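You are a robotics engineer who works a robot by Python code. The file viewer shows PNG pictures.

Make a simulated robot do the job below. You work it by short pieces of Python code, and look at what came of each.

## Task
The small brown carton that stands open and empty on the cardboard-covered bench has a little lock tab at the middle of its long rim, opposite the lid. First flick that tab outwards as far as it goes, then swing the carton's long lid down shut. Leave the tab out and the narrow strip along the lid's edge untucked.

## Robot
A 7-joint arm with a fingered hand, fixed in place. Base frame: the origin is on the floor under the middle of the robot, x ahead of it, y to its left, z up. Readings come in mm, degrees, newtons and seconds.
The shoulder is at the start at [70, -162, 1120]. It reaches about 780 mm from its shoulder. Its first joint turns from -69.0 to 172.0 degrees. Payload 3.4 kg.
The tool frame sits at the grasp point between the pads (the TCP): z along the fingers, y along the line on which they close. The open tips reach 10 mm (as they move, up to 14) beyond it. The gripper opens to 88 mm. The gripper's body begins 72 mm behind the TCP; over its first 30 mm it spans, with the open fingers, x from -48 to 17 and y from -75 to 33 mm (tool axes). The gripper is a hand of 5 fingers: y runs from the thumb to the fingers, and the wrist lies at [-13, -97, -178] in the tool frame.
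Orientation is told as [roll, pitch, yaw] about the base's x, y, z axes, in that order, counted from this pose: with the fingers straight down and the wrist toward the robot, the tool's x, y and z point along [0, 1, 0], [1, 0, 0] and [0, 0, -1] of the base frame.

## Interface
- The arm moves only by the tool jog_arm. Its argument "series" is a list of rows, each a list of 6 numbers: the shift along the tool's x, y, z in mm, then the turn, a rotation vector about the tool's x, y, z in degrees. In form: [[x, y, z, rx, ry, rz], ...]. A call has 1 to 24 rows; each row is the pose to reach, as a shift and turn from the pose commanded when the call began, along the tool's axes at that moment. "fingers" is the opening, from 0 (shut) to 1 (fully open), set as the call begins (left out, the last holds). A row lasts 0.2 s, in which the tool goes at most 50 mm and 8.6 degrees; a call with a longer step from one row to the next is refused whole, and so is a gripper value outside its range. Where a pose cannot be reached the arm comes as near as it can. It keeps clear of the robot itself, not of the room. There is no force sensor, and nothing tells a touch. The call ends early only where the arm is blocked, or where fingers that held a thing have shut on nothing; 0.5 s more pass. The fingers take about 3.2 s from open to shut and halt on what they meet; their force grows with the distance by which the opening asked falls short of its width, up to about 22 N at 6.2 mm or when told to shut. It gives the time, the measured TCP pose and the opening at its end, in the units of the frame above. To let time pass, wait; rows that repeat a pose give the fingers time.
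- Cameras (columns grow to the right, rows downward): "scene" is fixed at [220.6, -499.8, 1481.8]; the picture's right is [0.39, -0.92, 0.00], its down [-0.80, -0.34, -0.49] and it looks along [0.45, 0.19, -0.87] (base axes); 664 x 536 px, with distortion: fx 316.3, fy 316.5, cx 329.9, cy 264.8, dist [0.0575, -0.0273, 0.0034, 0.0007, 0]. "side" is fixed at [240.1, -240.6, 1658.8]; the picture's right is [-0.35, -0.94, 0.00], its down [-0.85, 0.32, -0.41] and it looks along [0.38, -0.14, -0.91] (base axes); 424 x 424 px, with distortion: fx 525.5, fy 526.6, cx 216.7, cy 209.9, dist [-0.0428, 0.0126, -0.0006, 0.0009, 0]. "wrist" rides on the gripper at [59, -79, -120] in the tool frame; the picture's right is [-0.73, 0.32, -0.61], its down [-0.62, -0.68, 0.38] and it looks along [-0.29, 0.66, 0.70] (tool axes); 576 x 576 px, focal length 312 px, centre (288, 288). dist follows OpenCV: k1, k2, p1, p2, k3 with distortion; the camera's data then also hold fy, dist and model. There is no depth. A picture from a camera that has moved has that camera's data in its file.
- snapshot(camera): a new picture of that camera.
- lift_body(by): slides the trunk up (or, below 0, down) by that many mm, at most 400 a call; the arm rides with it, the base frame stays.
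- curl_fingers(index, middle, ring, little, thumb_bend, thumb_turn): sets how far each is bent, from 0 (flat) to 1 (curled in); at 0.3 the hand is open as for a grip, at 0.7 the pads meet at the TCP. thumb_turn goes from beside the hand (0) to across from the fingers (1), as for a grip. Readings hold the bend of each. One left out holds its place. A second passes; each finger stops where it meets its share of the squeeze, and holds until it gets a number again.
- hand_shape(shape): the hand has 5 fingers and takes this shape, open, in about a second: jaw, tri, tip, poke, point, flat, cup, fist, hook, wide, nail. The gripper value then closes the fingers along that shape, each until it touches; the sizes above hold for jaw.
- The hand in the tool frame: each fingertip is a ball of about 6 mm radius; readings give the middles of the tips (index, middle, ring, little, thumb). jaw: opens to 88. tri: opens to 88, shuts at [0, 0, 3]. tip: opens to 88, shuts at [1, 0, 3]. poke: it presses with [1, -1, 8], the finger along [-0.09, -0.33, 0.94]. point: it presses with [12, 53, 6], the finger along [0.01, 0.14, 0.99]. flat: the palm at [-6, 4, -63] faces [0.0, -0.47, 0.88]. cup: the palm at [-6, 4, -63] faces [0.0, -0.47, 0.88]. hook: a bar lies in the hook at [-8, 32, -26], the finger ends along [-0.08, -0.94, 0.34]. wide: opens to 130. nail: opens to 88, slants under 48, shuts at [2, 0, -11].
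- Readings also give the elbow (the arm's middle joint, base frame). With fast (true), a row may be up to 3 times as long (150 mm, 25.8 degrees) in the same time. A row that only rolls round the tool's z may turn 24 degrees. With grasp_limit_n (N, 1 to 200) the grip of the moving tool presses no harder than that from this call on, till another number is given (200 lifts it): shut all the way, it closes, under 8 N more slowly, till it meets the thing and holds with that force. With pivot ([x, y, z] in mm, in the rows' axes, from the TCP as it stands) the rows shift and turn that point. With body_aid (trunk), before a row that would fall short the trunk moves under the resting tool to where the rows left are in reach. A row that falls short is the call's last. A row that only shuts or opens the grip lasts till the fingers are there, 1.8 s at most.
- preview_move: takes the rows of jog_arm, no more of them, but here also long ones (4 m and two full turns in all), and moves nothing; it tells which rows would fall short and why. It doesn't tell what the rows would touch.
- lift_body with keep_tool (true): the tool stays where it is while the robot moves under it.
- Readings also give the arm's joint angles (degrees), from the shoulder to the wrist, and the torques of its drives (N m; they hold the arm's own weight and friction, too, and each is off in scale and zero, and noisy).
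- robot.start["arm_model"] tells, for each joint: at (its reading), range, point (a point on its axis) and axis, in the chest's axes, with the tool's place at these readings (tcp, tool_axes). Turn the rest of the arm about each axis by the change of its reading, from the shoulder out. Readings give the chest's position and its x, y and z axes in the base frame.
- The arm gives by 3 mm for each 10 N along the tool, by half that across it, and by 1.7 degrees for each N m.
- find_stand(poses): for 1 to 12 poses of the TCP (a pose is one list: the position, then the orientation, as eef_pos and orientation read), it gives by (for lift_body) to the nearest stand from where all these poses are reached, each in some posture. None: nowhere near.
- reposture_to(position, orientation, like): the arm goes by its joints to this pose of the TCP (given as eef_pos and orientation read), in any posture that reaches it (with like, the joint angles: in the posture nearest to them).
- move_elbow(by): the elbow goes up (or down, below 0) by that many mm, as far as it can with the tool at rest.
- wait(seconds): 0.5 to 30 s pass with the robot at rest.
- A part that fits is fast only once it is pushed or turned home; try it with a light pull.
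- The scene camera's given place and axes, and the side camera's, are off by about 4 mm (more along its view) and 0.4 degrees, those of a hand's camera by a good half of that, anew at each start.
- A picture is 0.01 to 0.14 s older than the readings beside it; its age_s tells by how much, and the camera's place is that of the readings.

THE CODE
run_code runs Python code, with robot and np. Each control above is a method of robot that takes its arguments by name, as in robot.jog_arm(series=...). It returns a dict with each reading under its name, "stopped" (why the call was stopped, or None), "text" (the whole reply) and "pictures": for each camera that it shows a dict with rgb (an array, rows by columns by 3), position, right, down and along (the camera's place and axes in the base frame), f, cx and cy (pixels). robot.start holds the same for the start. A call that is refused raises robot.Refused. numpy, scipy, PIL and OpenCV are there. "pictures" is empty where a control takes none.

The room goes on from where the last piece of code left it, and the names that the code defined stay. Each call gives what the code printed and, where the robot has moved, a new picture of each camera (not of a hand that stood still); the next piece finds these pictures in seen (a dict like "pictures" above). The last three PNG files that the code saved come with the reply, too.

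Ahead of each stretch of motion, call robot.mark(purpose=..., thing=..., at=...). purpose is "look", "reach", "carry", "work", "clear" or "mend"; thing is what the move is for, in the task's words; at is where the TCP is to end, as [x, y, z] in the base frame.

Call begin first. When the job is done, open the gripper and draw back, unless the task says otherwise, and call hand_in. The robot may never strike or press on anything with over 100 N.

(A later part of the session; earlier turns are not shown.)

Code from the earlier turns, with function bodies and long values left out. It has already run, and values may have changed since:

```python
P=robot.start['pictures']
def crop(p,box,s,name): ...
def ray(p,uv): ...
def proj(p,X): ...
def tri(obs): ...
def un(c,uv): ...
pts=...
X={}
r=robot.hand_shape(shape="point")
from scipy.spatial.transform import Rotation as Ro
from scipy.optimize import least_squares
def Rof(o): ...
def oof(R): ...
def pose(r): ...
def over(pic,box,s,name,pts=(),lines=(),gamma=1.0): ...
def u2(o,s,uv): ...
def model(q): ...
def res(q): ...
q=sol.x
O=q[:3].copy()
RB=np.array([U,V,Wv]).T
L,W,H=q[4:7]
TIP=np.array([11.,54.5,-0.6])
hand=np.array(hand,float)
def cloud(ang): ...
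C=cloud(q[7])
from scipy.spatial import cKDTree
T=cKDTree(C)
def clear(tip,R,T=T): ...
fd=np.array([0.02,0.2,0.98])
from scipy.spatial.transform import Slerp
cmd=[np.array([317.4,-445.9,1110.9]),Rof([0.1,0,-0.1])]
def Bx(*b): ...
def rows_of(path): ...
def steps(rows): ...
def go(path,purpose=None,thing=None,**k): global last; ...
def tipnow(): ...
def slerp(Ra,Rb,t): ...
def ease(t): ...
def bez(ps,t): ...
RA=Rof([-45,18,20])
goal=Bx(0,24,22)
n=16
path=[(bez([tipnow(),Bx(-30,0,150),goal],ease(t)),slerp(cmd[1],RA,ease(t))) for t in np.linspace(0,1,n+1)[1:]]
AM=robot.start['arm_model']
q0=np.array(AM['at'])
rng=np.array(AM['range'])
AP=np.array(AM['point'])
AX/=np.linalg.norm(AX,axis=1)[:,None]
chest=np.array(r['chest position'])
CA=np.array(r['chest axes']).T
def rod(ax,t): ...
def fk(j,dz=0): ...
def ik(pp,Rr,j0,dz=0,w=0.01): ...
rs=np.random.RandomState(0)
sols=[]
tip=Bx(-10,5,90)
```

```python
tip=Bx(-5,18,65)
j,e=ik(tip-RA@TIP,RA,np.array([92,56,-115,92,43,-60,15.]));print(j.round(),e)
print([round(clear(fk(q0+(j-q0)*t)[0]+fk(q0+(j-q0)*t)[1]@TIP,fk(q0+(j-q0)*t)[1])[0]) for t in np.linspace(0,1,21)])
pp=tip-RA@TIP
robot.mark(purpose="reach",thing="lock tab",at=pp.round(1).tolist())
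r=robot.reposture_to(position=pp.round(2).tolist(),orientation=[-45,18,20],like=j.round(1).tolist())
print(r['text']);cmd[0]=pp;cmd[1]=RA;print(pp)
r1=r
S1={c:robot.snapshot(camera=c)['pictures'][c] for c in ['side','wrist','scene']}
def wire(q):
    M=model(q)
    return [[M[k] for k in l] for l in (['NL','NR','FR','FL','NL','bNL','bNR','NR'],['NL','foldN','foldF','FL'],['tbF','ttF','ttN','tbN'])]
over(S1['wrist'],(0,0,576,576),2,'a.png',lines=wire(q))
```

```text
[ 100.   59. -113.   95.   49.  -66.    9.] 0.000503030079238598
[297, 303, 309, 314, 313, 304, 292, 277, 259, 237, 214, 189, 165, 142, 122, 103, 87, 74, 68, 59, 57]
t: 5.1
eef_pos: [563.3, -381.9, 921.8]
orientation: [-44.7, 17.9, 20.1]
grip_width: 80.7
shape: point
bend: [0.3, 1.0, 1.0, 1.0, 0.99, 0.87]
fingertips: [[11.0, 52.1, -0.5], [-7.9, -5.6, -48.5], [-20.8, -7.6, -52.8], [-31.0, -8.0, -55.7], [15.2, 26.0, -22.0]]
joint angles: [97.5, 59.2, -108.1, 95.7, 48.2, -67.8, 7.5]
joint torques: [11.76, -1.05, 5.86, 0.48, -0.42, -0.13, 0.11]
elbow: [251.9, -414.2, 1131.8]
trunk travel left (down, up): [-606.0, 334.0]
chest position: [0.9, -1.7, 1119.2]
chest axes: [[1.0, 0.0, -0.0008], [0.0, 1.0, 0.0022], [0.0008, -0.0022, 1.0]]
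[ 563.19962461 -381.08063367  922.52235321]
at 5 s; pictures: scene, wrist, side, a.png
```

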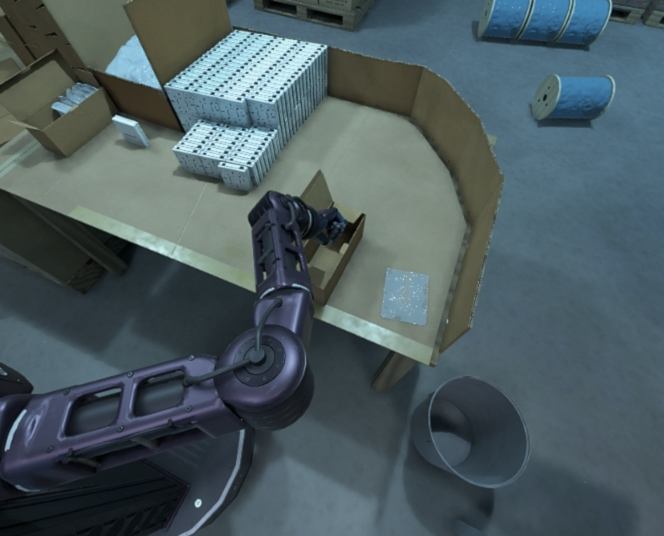

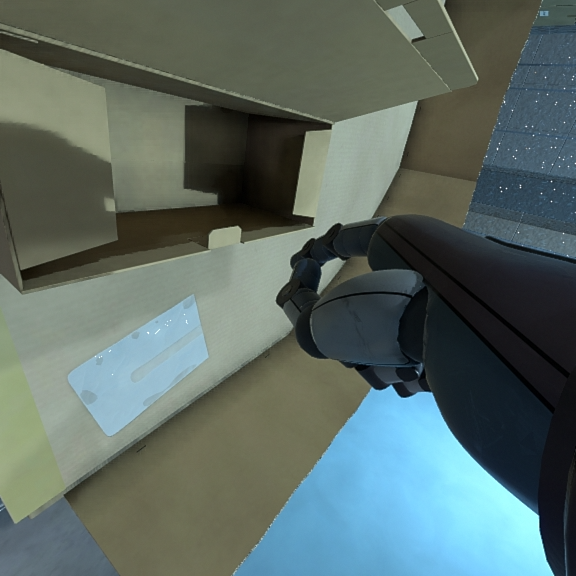

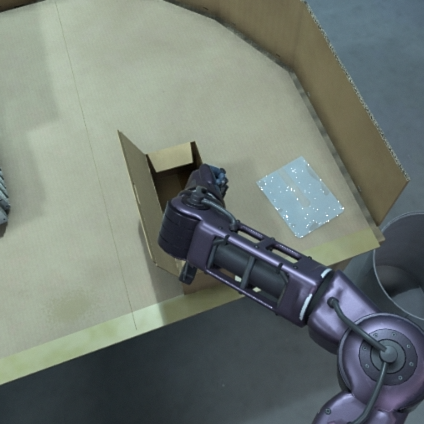

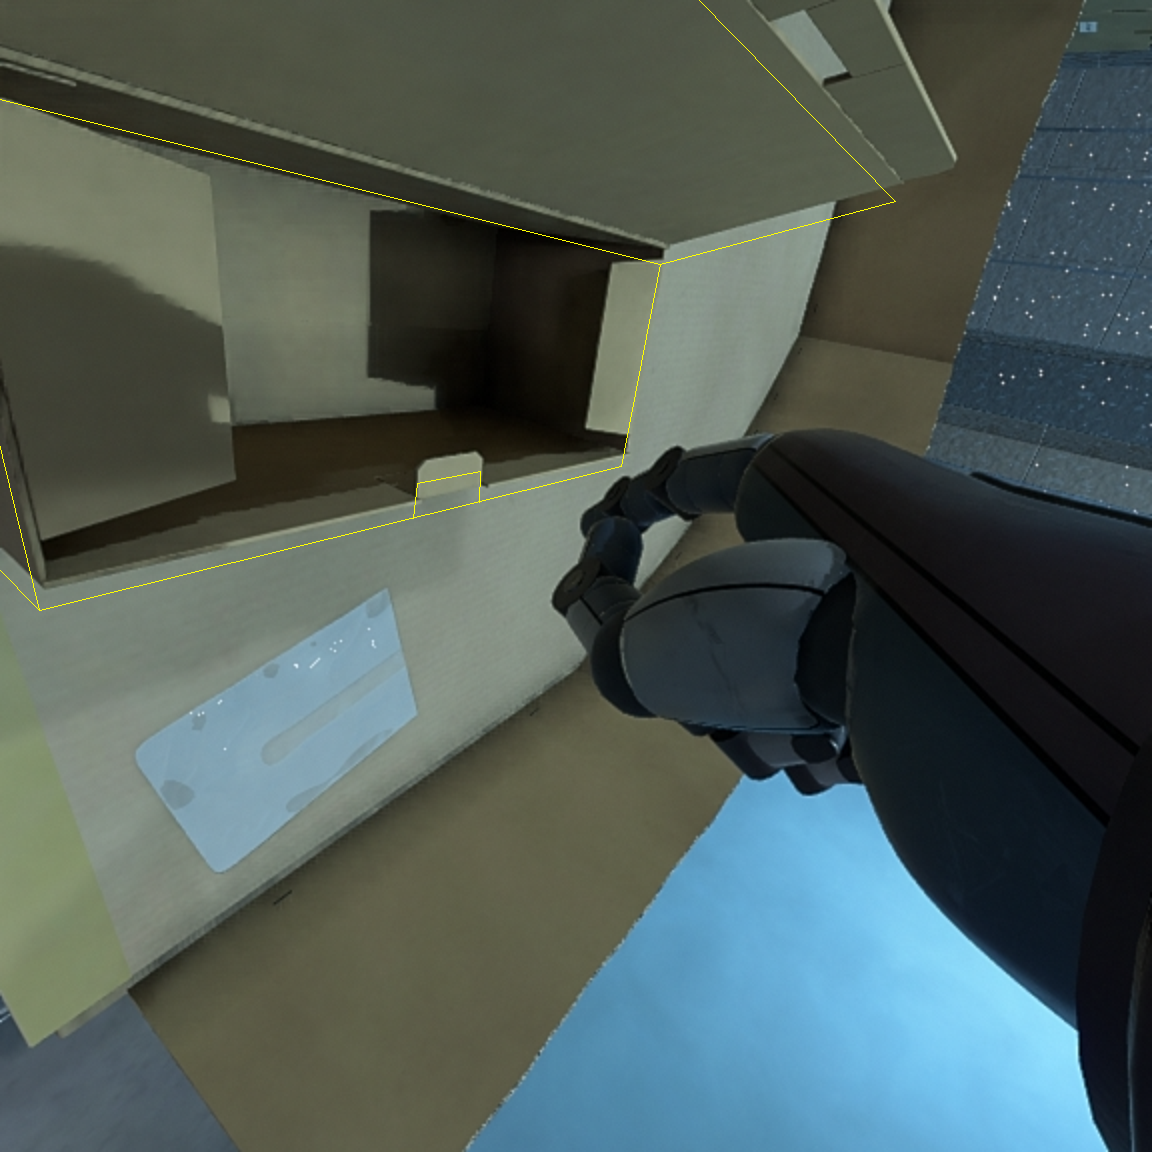

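```python
p1,R1=pose(r1)
tips=[np.r_[p1+R1@np.array(t),6] for t in r1['fingertips']]
over(S1['wrist'],(195,190,355,310),7,'a.png',tips,gamma=.6)
ps,Rs=pose(robot.start)
tips0=[np.r_[ps+Rs@np.array(t),6] for t in robot.start['fingertips']]
over(P['wrist'],(190,220,400,500),4,'b.png',tips0,gamma=.7)
over(S1['scene'],(290,190,380,280),11,'c.png',tips[:1],gamma=.6)
print(R1.T@(S1['wrist']['position']-p1),Rs.T@(P['wrist']['position']-ps))
for pic,Rr in((S1['wrist'],R1),(P['wrist'],Rs)): print((np.array([pic['right'],pic['down'],pic['along']])@Rr).round(4))
```

```text
[  59.0375887   -79.05043562 -121.70432099] [  57.77312824  -79.20058497 -120.99935121]
[[-0.7267  0.322  -0.6068]
 [-0.6221 -0.683   0.3827]
 [-0.2913  0.6557  0.6967]]
[[-0.725   0.3252 -0.6072]
 [-0.6254 -0.6803  0.3823]
 [-0.2887  0.6569  0.6965]]
at 5 s; pictures: a.png, b.png, c.png
```

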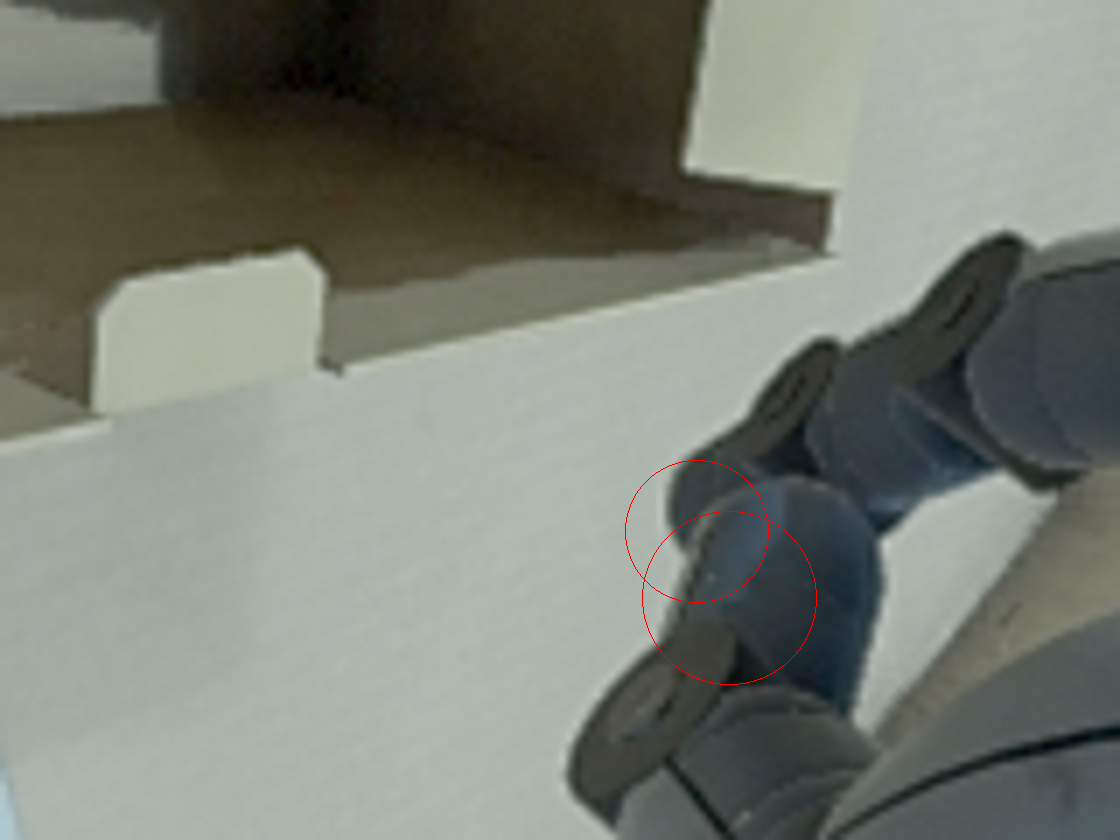

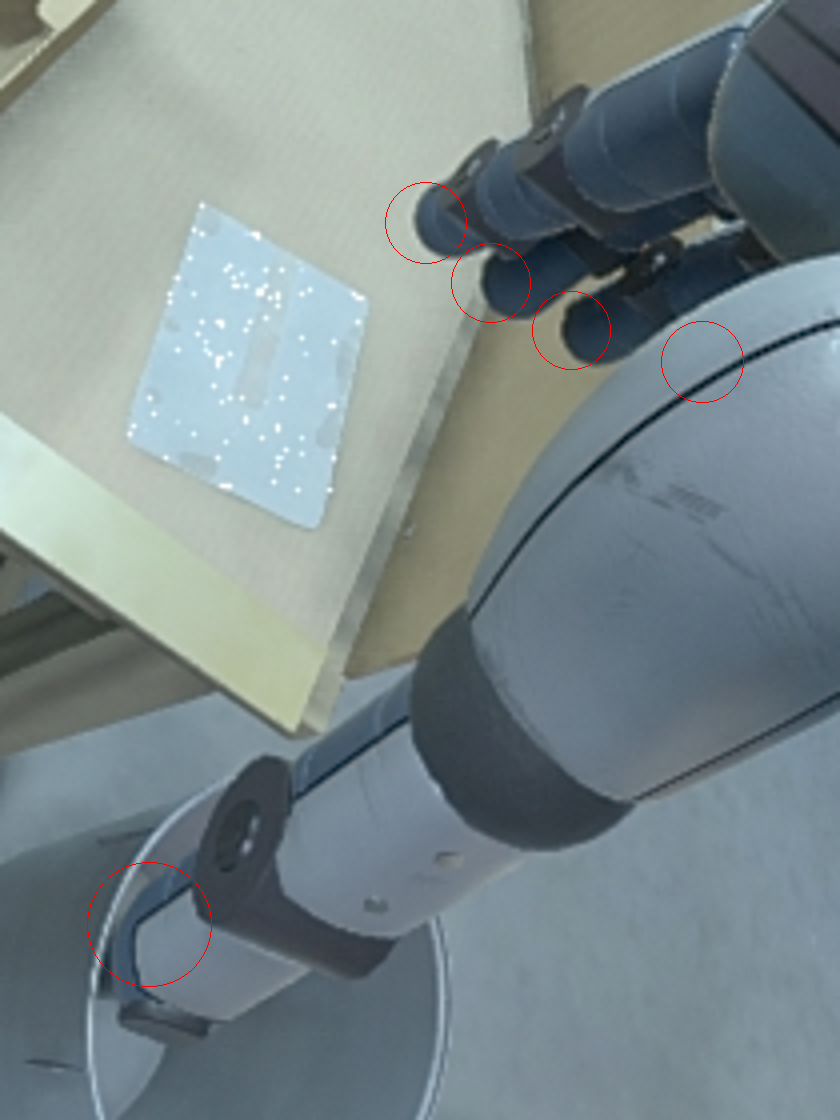

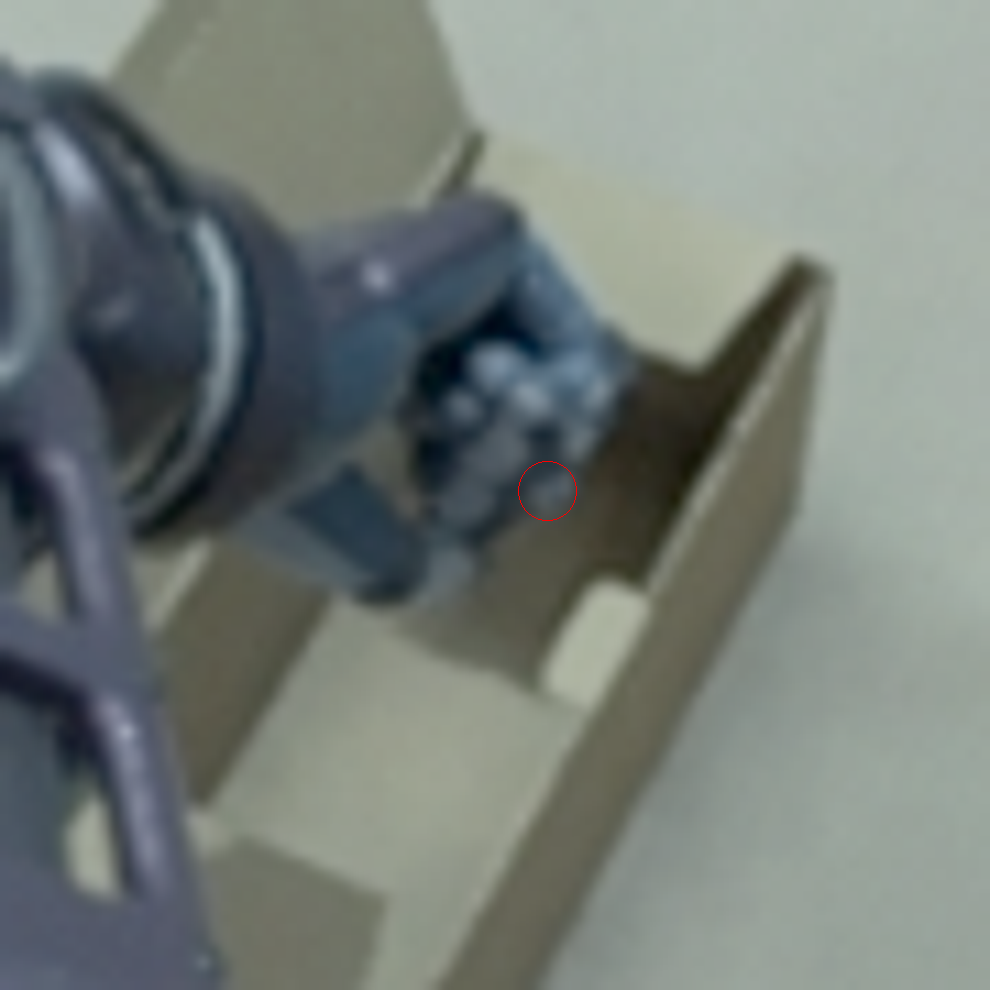

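```python
def adj(pic,d):
    Rc=np.array([pic['right'],pic['down'],pic['along']]).T
    Rn=Rc@Ro.from_rotvec(d[3:],degrees=True).as_matrix()
    o=dict(pic);o['position']=pic['position']+Rc@d[:3];o['right'],o['down'],o['along']=Rn.T;return o
w2=lambda uv:u2((0,0),2,uv);w7=lambda uv:u2((195,190),7,uv)
obs=[]
for k,o in pts.items():
    for c,uv in o.items(): obs.append((k,c,un(c,uv)))
for k,uv in dict(NR=w2((47,586)),FR=w7((831,254)),FL=w2((665,246)),foldF=w2((903,182)),tbN=w7((93,420)),tbF=w7((318,369)),ttN=w7((106,288)),ttF=w7((320,244)),
  flapN_l=w2((210,175)),flapN_r=w2((236,480)),flapF_l=w2((612,264)),flapF_r=w2((586,428)),g1=w2((387,588)),g2=w2((416,714)),g3=w2((218,875)),g4=w2((133,750))).items(): obs.append((k,'w1',uv))
for k,a_,b_,c_ in zip(['g1','g2','g3','g4'],[(202,201),(370,298),(320,530),(125,440)],[(302,156),(344,208),(299,238),(256,181)],[(388,268),(430,276),(426,326),(381,317)]):
    obs+=[(k,'wrist',u2((190,220),4,a_)),(k,'side',np.array(b_)-.3),(k,'scene',np.array(c_)-.3)]
free=['flapN_l','flapN_r','flapF_l','flapF_r','g1','g2','g3','g4']
PIC=dict(P);PIC['w1']=S1['wrist']
for k in free[4:]: X[k]=tri([(PIC[c],uv) for kk,c,uv in obs if kk==k])[0]
ft0=np.array(robot.start['fingertips']);ft1=np.array(r1['fingertips'])
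fobs=[('wrist',ps,Rs,ft0[0],u2((190,220),4,(450,220))),('wrist',ps,Rs,ft0[1],u2((190,220),4,(516,284))),('wrist',ps,Rs,ft0[2],u2((190,220),4,(597,330))),
 ('w1',p1,R1,ft1[0],w7((728,508))),('scene',p1,R1,ft1[0],u2((290,190),11,(548,484))),('side',ps,Rs,np.array([11.5,55,-.6]),u2((324,210),5,(84,227)))]
def bund(z):
    qq=z[:12];dw,dsi,dsc=z[12:18],z[18:24],z[24:30];off=z[30];n0,n1=z[31:37],z[37:43]
    M=model(qq);M.update({k:z[43+3*i:46+3*i] for i,k in enumerate(free)})
    cam=dict(wrist=adj(P['wrist'],dw+n0),w1=adj(S1['wrist'],dw+n1),side=adj(P['side'],dsi),scene=adj(P['scene'],dsc))
    e=[(proj(cam[c],M[k])[0]-uv)/(1.0 if c=='w1' else .6) for k,c,uv in obs if k in M]
    e+=[(proj(cam[c],pp+RR@(t+[0,0,off]))[0]-uv)/(1.5 if c[0]=='w' else .8) for c,pp,RR,t,uv in fobs]
    e+=[dw/[2,2,3,.25,.25,.25],dsi/[3,3,6,.35,.35,.35],dsc/[3,3,6,.35,.35,.35],[off/2.5],n0/[.5,.5,.5,.15,.15,.15],n1/[.5,.5,.5,.15,.15,.15]]
    return np.concatenate(e)
z0=np.r_[q,np.zeros(31),np.concatenate([X[k] for k in free])]
s=least_squares(bund,z0,loss='soft_l1',f_scale=1.5);z=s.x
sd=np.sqrt(np.diag(np.linalg.inv(s.jac.T@s.jac)))
np.set_printoptions(suppress=True,linewidth=150)
print(z[:12].round(2),np.degrees(z[[3,7,11]]));print(sd[:12].round(2));print(z[12:31].round(2));print(z[31:43].round(2));print(z[43:].reshape(-1,3).round(1),np.std(s.fun))
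DW,DSI,DSC=z[12:18],z[18:24],z[24:30]
over(adj(S1['wrist'],DW+z[37:43]),(0,0,576,576),2,'a.png',tips[:1],lines=wire(z[:12]))
```

```text
[ 613.9  -372.38  828.79   -0.05  242.04   95.01  103.28    1.9    96.1    32.39   12.97   -0.08] [ -3.12370124 108.62997405  -4.65557272]
[1.58 1.05 1.54 0.   1.11 0.59 1.65 0.01 0.74 0.7  0.46 0.05]
[-3.28  0.94  1.6   0.01  0.05  0.01  0.9   0.48 -2.4   0.04 -0.28 -0.35 -0.58  1.22 -5.26 -0.11 -0.05 -0.14 -0.19]
[-0.19 -0.17 -0.09  0.19 -0.    0.07  0.05  0.23  0.13 -0.18  0.02 -0.06]
[[ 540.6 -283.5  828.5]
 [ 536.2 -350.5  830.3]
 [ 698.4 -292.4  829.1]
 [ 695.3 -359.9  828.9]
 [ 668.3 -481.1  721.6]
 [ 685.8 -589.7  724.8]
 [ 546.4 -614.7  725.6]
 [ 526.1 -508.4  724. ]] 14.64728342297902
at 5 s; pictures: a.png
```

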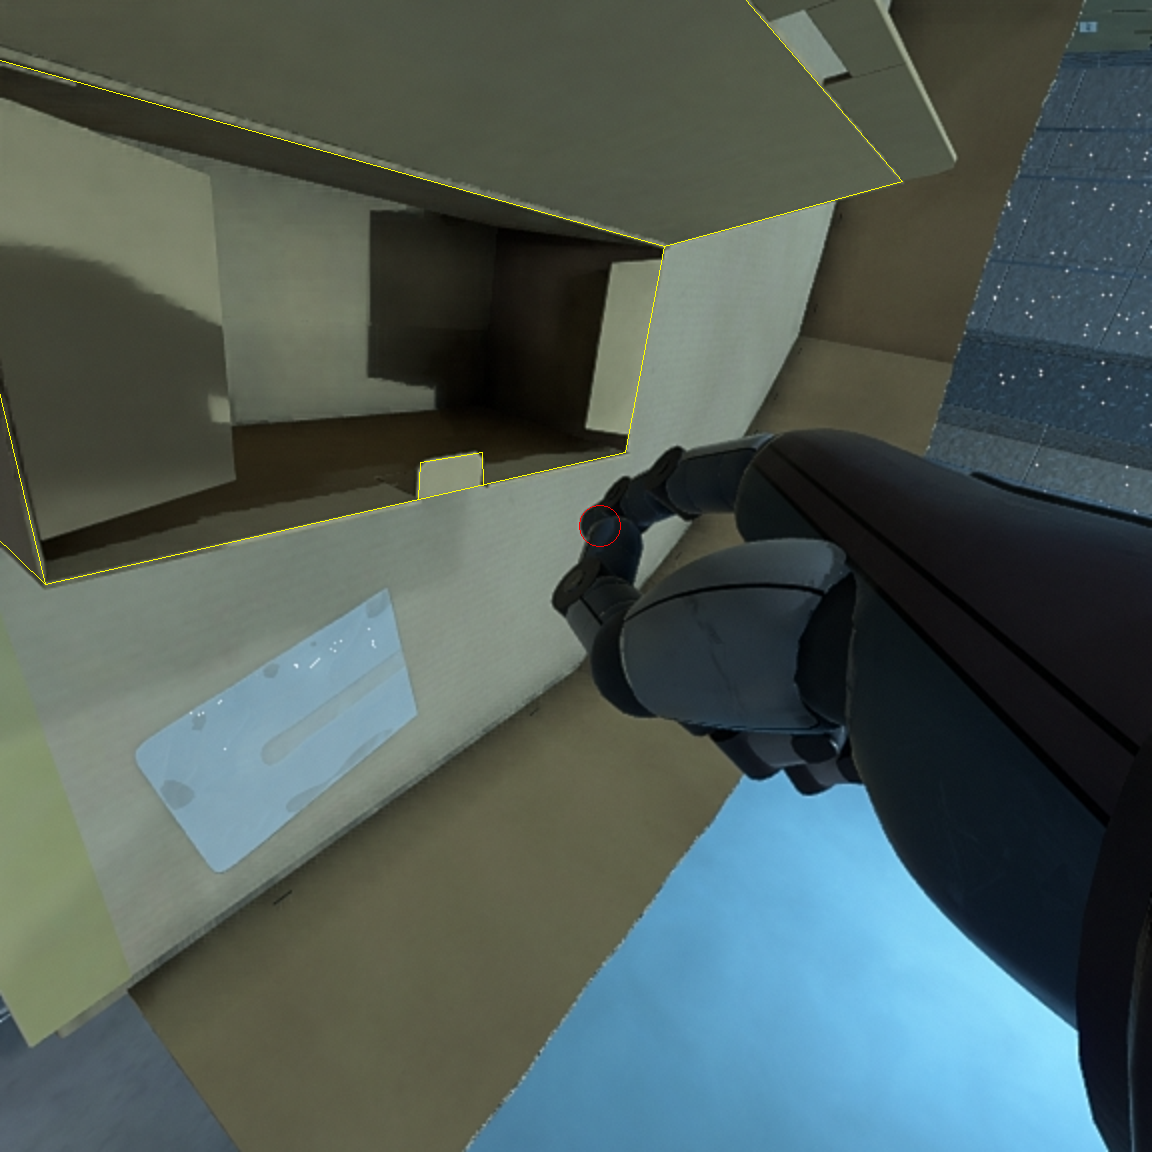

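```python
fix=dict(g1=(256,181),g2=(302,156),g3=(344,208),g4=(299,238))
obs=[(k,c,(np.array(fix[k])-.3 if c=='side' and k in fix else uv)) for k,c,uv in obs]
s=least_squares(bund,z,loss='soft_l1',f_scale=1.5);z=s.x
print(z[:12].round(2),np.degrees(z[[3,7,11]]));print(z[12:31].round(2));print(z[31:43].round(2));print(z[43:].reshape(-1,3).round(1),np.std(s.fun))
DW,DSI,DSC=z[12:18],z[18:24],z[24:30]
def setbox(qq):
    global q,O,RB,L,W,H,C,T
    q=np.array(qq);O=q[:3].copy();a=q[3];RB=np.array([[np.cos(a),np.sin(a),0],[-np.sin(a),np.cos(a),0],[0,0,1]]).T;L,W,H=q[4:7];C=cloud(q[7]);T=cKDTree(C)
setbox(z[:12]);q_start=q.copy()
TIP=np.array([11.,52.1,-0.5])
print('tip now',RB.T@(tipnow()-O))
for f_ in ([0.01,0.14,.99],[0.01,0.05,1]): 
    d=RB.T@RA@np.array(f_);print(d.round(2),np.degrees(np.arctan2(-d[1],-d[2])))
for b in [(0,24,20),(0,24,0),(0,21,-6),(0,16,-10),(0,12,-10)]:
    pp=Bx(*b)+(hand[:,:3]-TIP)@RA.T
    print(b,(T.query(pp)[0]-hand[:,3]).round()[:16])
print((RB.T@(Bx(0,24,0)+RA@(hand[13,:3]-TIP)-O)),(RB.T@(Bx(0,24,0)+RA@(hand[10,:3]-TIP)-O)))
hp=[np.r_[p1+R1@h[:3],h[3]] for h in hand[[10,11,12,13,14]]]
over(adj(S1['side'],DSI),(110,120,270,310),6,'a.png',hp,lines=wire(q),gamma=.7)
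over(adj(S1['scene'],DSC),(235,160,385,310),7,'b.png',hp,lines=wire(q),gamma=.7)
```

```text
[ 613.67 -372.66  828.71   -0.05  241.58   94.95  103.66    1.9    95.91   32.37   12.91   -0.08] [ -3.14175938 108.63973367  -4.76311514]
[-3.91  1.24  2.05  0.04  0.13 -0.03  1.26 -0.49 -0.34 -0.05 -0.27 -0.03 -0.15  0.62 -6.29 -0.18 -0.05 -0.35  0.37]
[-0.14 -0.21 -0.14  0.18 -0.    0.06 -0.01  0.29  0.2  -0.15  0.05 -0.07]
[[ 540.5 -284.   828.2]
 [ 536.1 -350.9  830.2]
 [ 698.1 -292.9  829.1]
 [ 694.7 -360.2  829.1]
 [ 667.6 -480.   722.1]
 [ 688.7 -589.9  723.4]
 [ 549.1 -618.1  724.1]
 [ 526.4 -510.3  722.4]] 0.6659270602734866
tip now [-9.68010723 14.87308382 70.65184057]
[ 0.19 -0.67 -0.72] 43.14074691935048
[ 0.12 -0.71 -0.69] 45.695723377920345
(0, 24, 20) [44. 53. 52. 50. 44. 44. 51. 54. 57. 55. 53. 45. 45. 27. 40. 56.]
(0, 24, 0) [33. 41. 45. 44. 38. 31. 36. 34. 46. 49. 36. 32. 38. 22. 30. 38.]
(0, 21, -6) [28. 36. 45. 45. 39. 26. 33. 29. 40. 49. 32. 32. 39. 23. 31. 31.]
(0, 16, -10) [22. 30. 38. 48. 42. 20. 28. 25. 36. 50. 32. 35. 42. 25. 34. 26.]
(0, 12, -10) [18. 26. 35. 47. 46. 16. 24. 25. 36. 50. 35. 38. 46. 28. 37. 24.]
[-155.8811327    94.64015861   94.43040008] [-132.56324904   85.38160339  181.58288402]
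at 5 s; pictures: a.png, b.png
```

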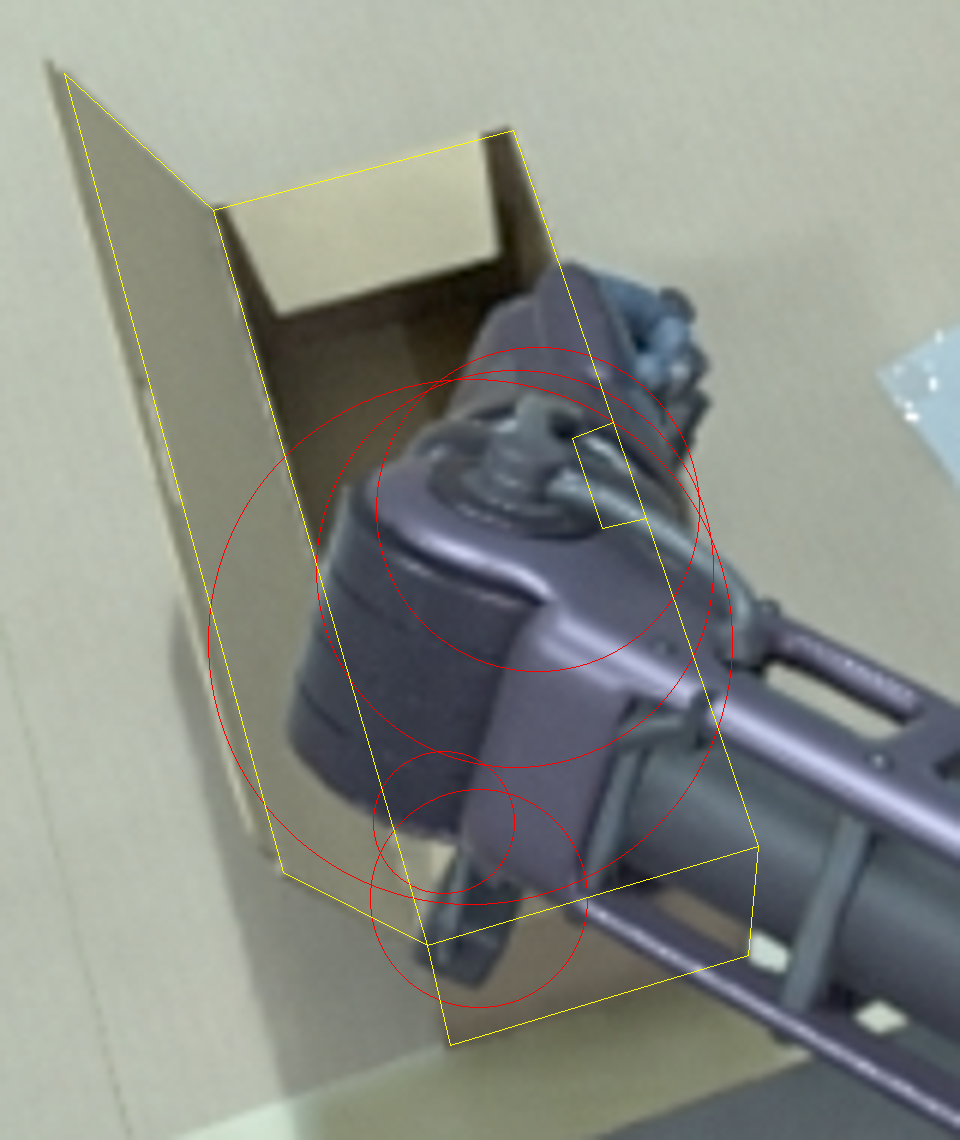

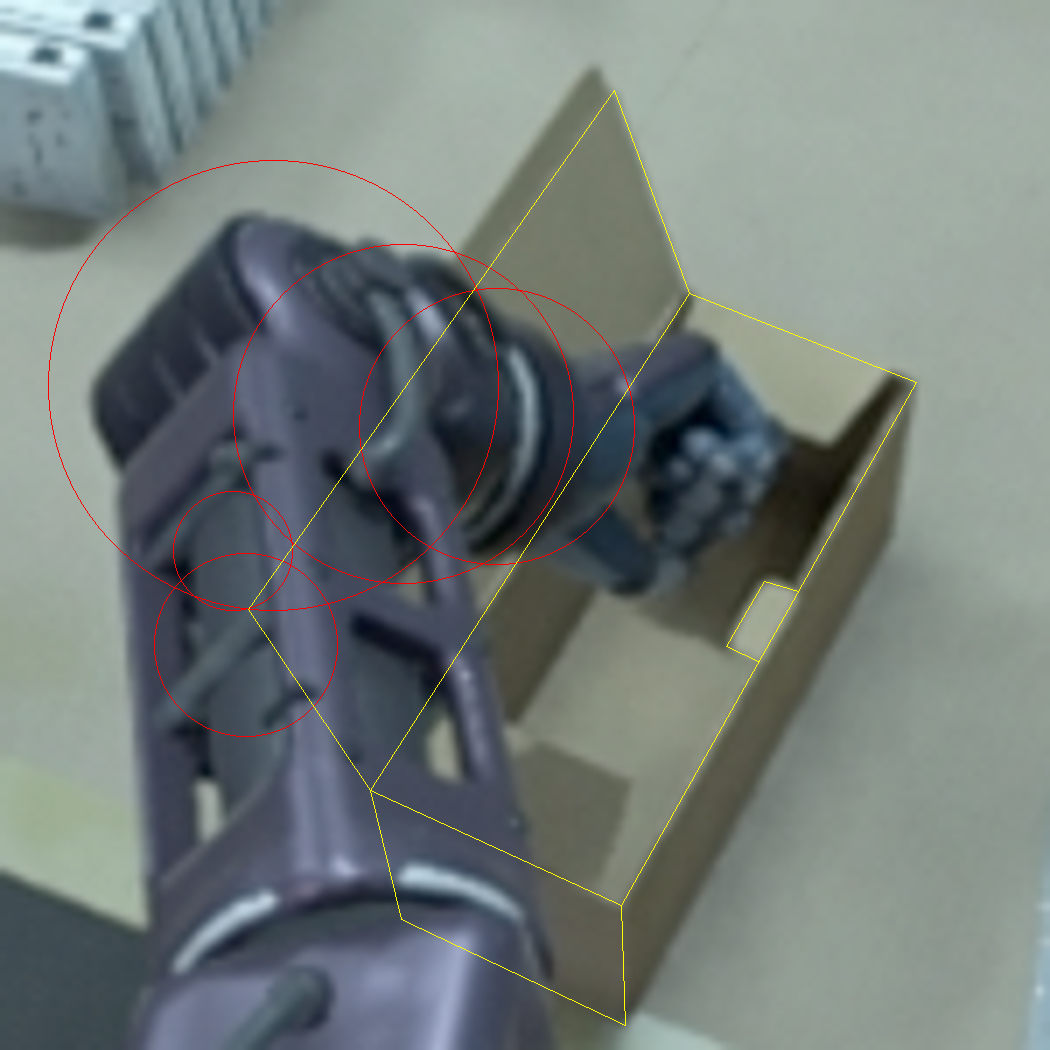

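```python
bs=[(-8,17,63),(-5,21,46),(-2,25,27),(0,27,11),(0,26,0),(0,23,-8),(0,19,-12),(0,16,-13)]
path=[(Bx(*b),RA) for b in bs]
print([round(clear(*x)[0]) for x in path])
pv=robot.preview_move(series=rows_of(path+[(Bx(0,0,14),RA),(Bx(0,-20,0),RA)]));print(pv['text'])
def look(gam=.6):
    global Sn
    Sn={c:adj(robot.snapshot(camera=c)['pictures'][c],d) for c,d in (('side',DSI),('wrist',DW),('scene',DSC))}
    p,R=pose(last);t=[np.r_[p+R@np.array(last['fingertips'][0]),6]]
    over(Sn['wrist'],(235,200,365,320),8,'a.png',t,lines=wire(q),gamma=gam)
    over(Sn['scene'],(290,195,380,310),9,'b.png',t,lines=wire(q),gamma=gam)
if 'would fall short: row' not in pv['text']:
    go(path,"reach","lock tab");look()
```

```text
[50, 37, 26, 20, 18, 18, 17, 15]
every row is in reach
fingertips at the last pose, as now bent (base frame): [[613.0, -393.0, 828.0], [567.0, -388.0, 891.0], [571.0, -392.0, 904.0], [576.0, -396.0, 913.0], [587.0, -383.0, 849.0]]
t: 7.2
eef_pos: [573.3, -381.0, 838.1]
orientation: [-44.7, 17.9, 20.1]
grip_width: 80.7
shape: point
bend: [0.3, 1.0, 1.0, 1.0, 0.99, 0.87]
fingertips: [[11.0, 52.1, -0.5], [-7.9, -5.6, -48.5], [-20.8, -7.6, -52.8], [-31.0, -8.0, -55.7], [15.2, 26.0, -22.0]]
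joint angles: [86.2, 54.9, -108.9, 88.4, 40.2, -59.9, 14.6]
joint torques: [11.44, 1.17, 5.32, 0.76, -0.46, -0.11, 0.07]
elbow: [267.6, -398.5, 1092.2]
joints allow a turn about the tool's z of: [40.0, -80.0]
trunk travel left (down, up): [-606.0, 334.0]
chest position: [0.9, -1.7, 1119.1]
chest axes: [[1.0, 0.0, -0.0008], [0.0, 1.0, 0.0022], [0.0008, -0.0022, 1.0]]
stopped None err [ 0.4 -0.5 -0.8] [0.3 0.  0. ] tip in box [  0.4  15.6 -13.6]
at 7 s; pictures: scene, wrist, side, a.png, b.png
```

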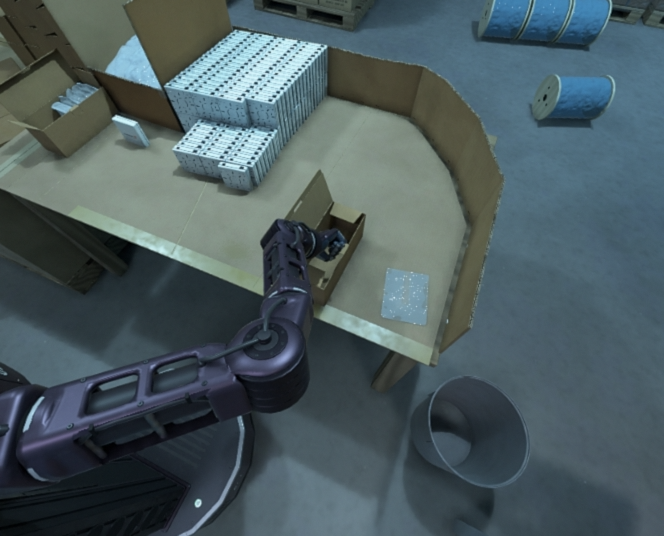

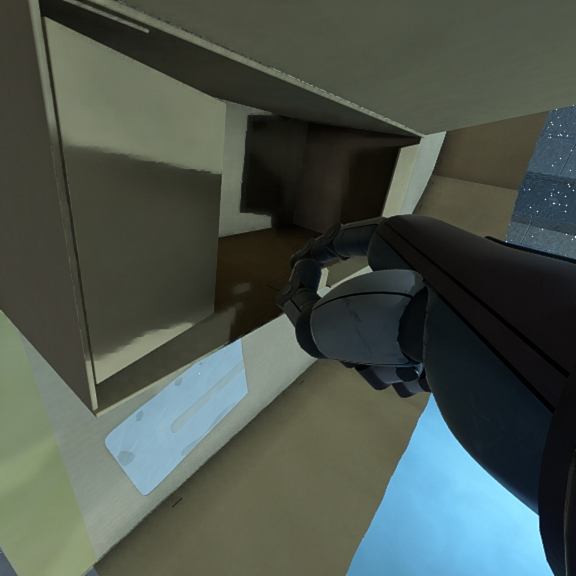

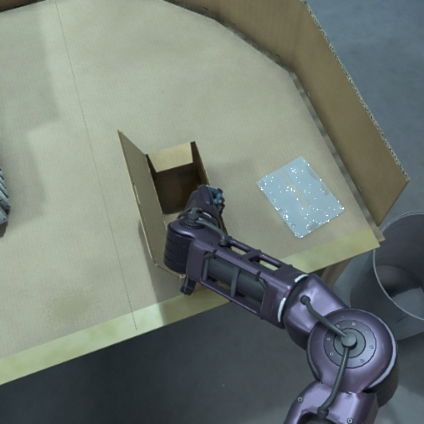

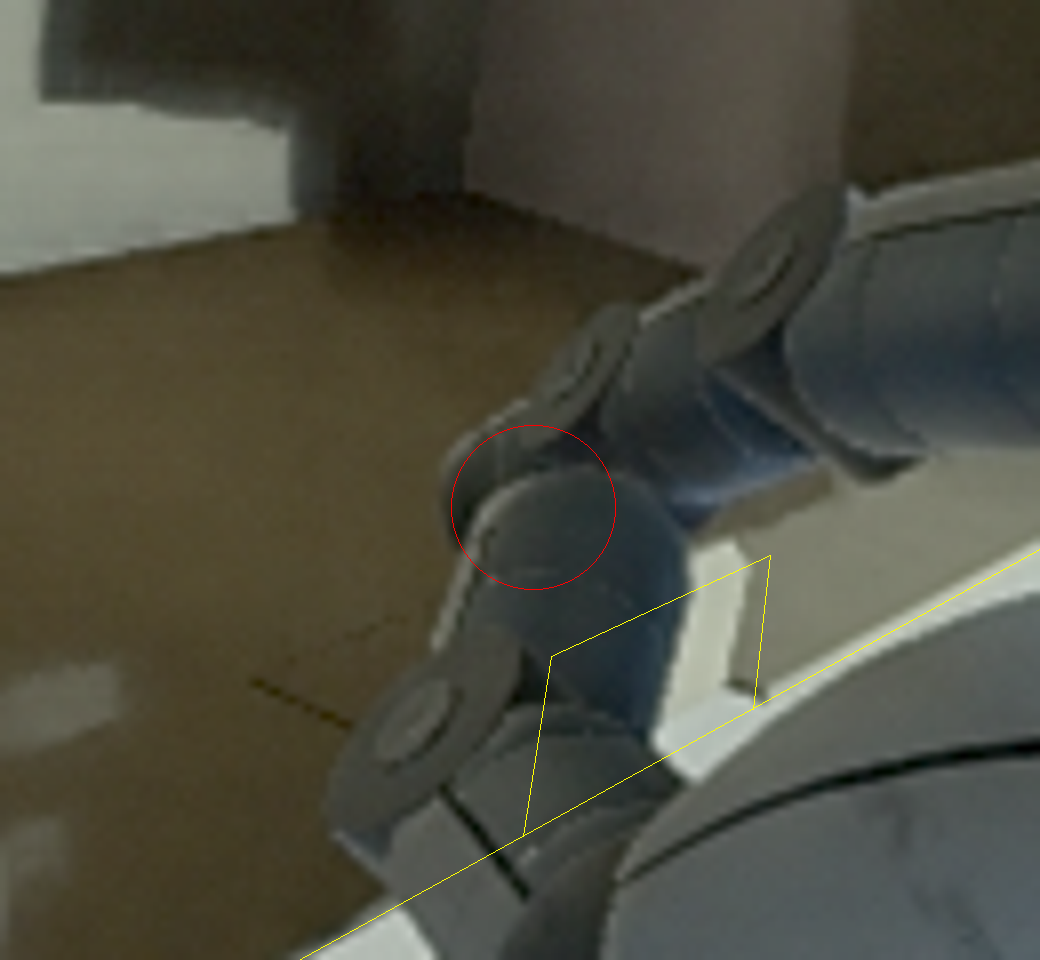

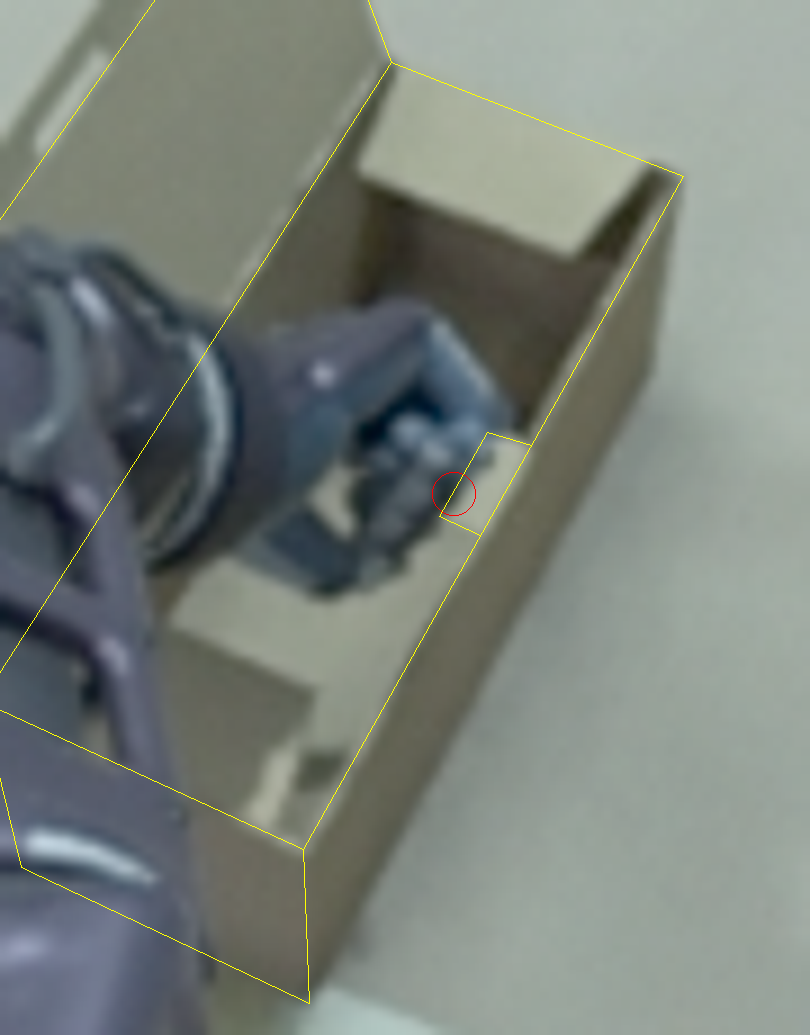

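```python
arc=lambda a,rr=11.5:(0,1+rr*np.cos(np.radians(a)),-0.5+rr*np.sin(np.radians(a)))
bs=[(0,13,-12),(0,11.5,-9.5),(0,11.5,-6.5),(0,12,-3.5)]+[arc(a) for a in (0,15,30,45,60,75,90)]
go([(Bx(*b),RA) for b in bs],"work","lock tab");look()
```

```text
t: 9.7
eef_pos: [571.7, -394.9, 863.3]
orientation: [-44.7, 17.9, 20.1]
grip_width: 80.7
shape: point
bend: [0.29, 1.0, 1.0, 1.0, 0.99, 0.87]
fingertips: [[11.0, 52.1, -0.5], [-7.9, -5.6, -48.5], [-20.8, -7.6, -52.8], [-31.0, -8.0, -55.7], [15.2, 26.0, -22.0]]
joint angles: [88.8, 57.1, -108.8, 88.8, 42.7, -59.7, 10.9]
joint torques: [10.73, 0.88, 5.49, -0.09, -0.46, 0.0, 0.02]
elbow: [261.1, -404.5, 1111.1]
joints allow a turn about the tool's z of: [40.0, -80.0]
trunk travel left (down, up): [-606.0, 334.0]
chest position: [0.4, -1.4, 1122.6]
chest axes: [[1.0, 0.0, -0.0008], [0.0, 1.0, 0.0022], [0.0008, -0.0022, 1.0]]
stopped None err [-0.4  0.6  0.4] [0.3 0.  0. ] tip in box [-0.4  1.7 11.6]
at 10 s; pictures: scene, wrist, side, a.png, b.png
```

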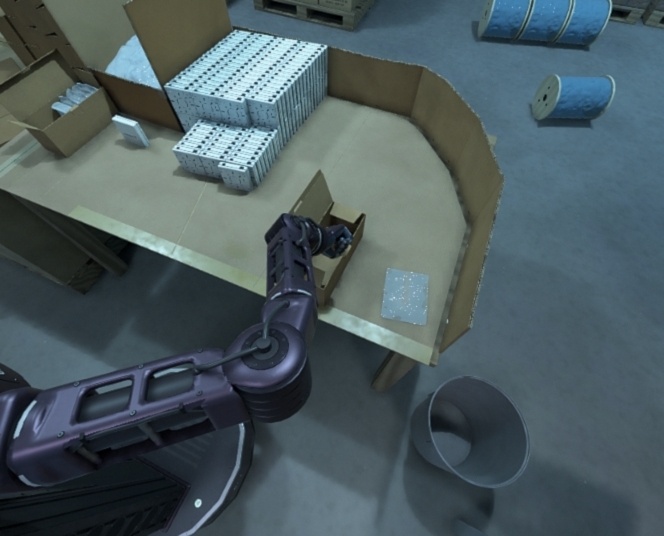

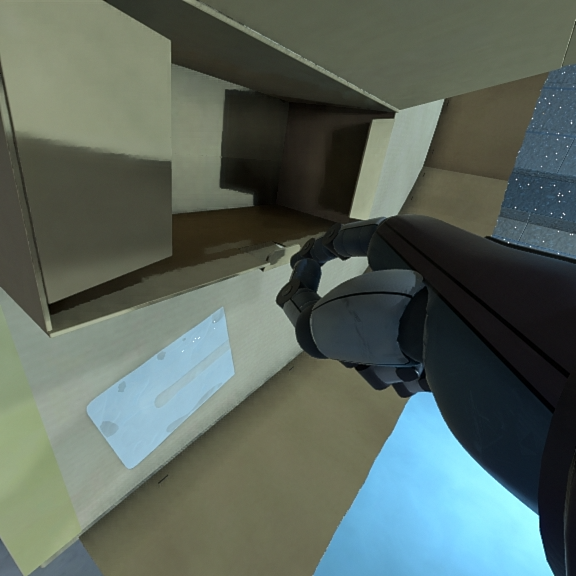

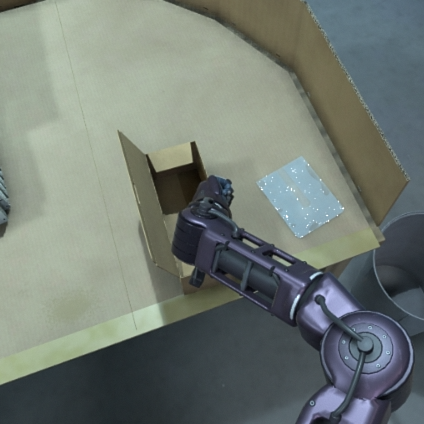

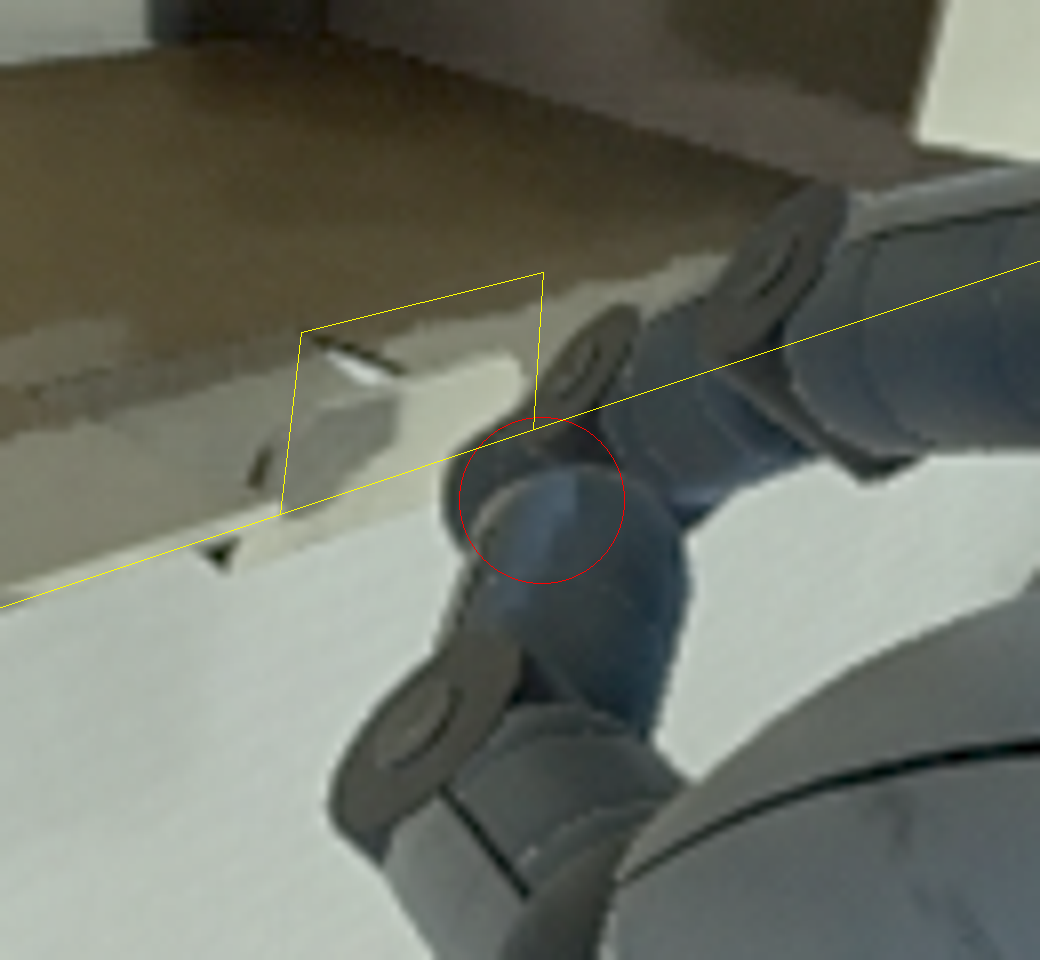

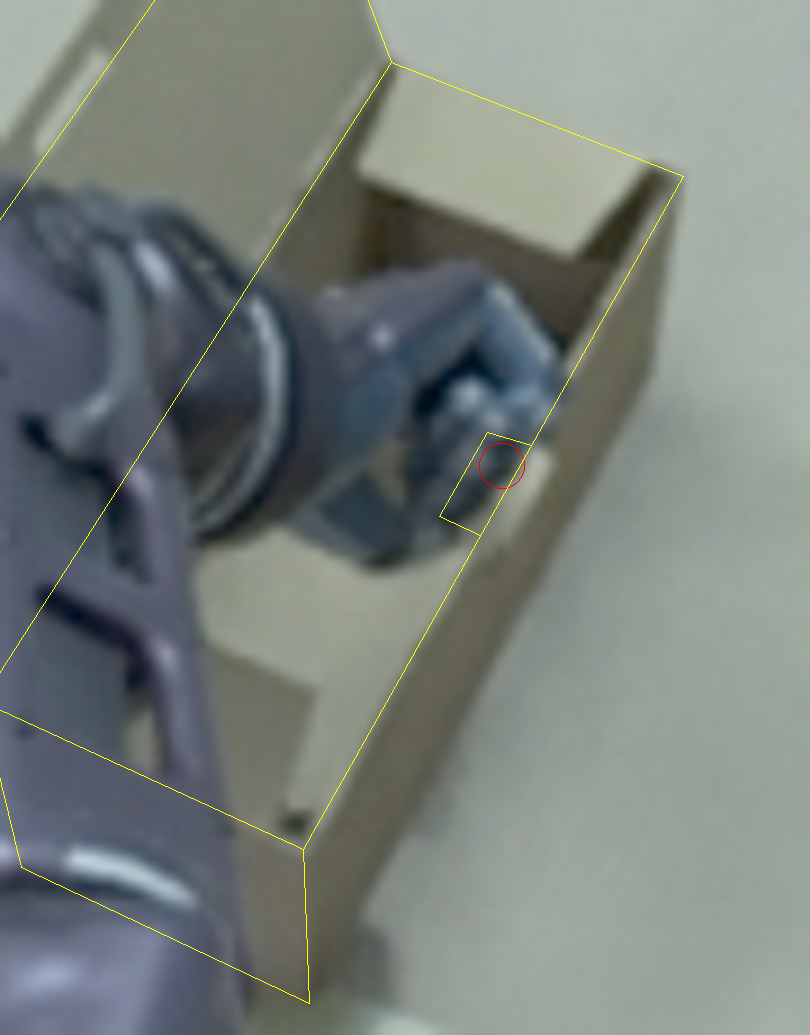

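```python
def avg(c,n=6):
    ps_=[robot.snapshot(camera=c)['pictures'][c] for _ in range(n)]
    o=dict(ps_[0]);o['rgb']=np.mean([x['rgb'] for x in ps_],0).round().astype(np.uint8)
    return adj(o,dict(side=DSI,wrist=DW,scene=DSC)[c])
S2={c:avg(c) for c in ('wrist','scene')};r2=last
over(S2['wrist'],(245,225,320,285),15,'a.png',gamma=.9)
over(S2['scene'],(325,225,365,270),22,'b.png',gamma=.7)
over(S1['wrist'],(175,210,255,265),14,'c.png',gamma=.6)
```

```text
at 10 s; pictures: a.png, b.png, c.png
```

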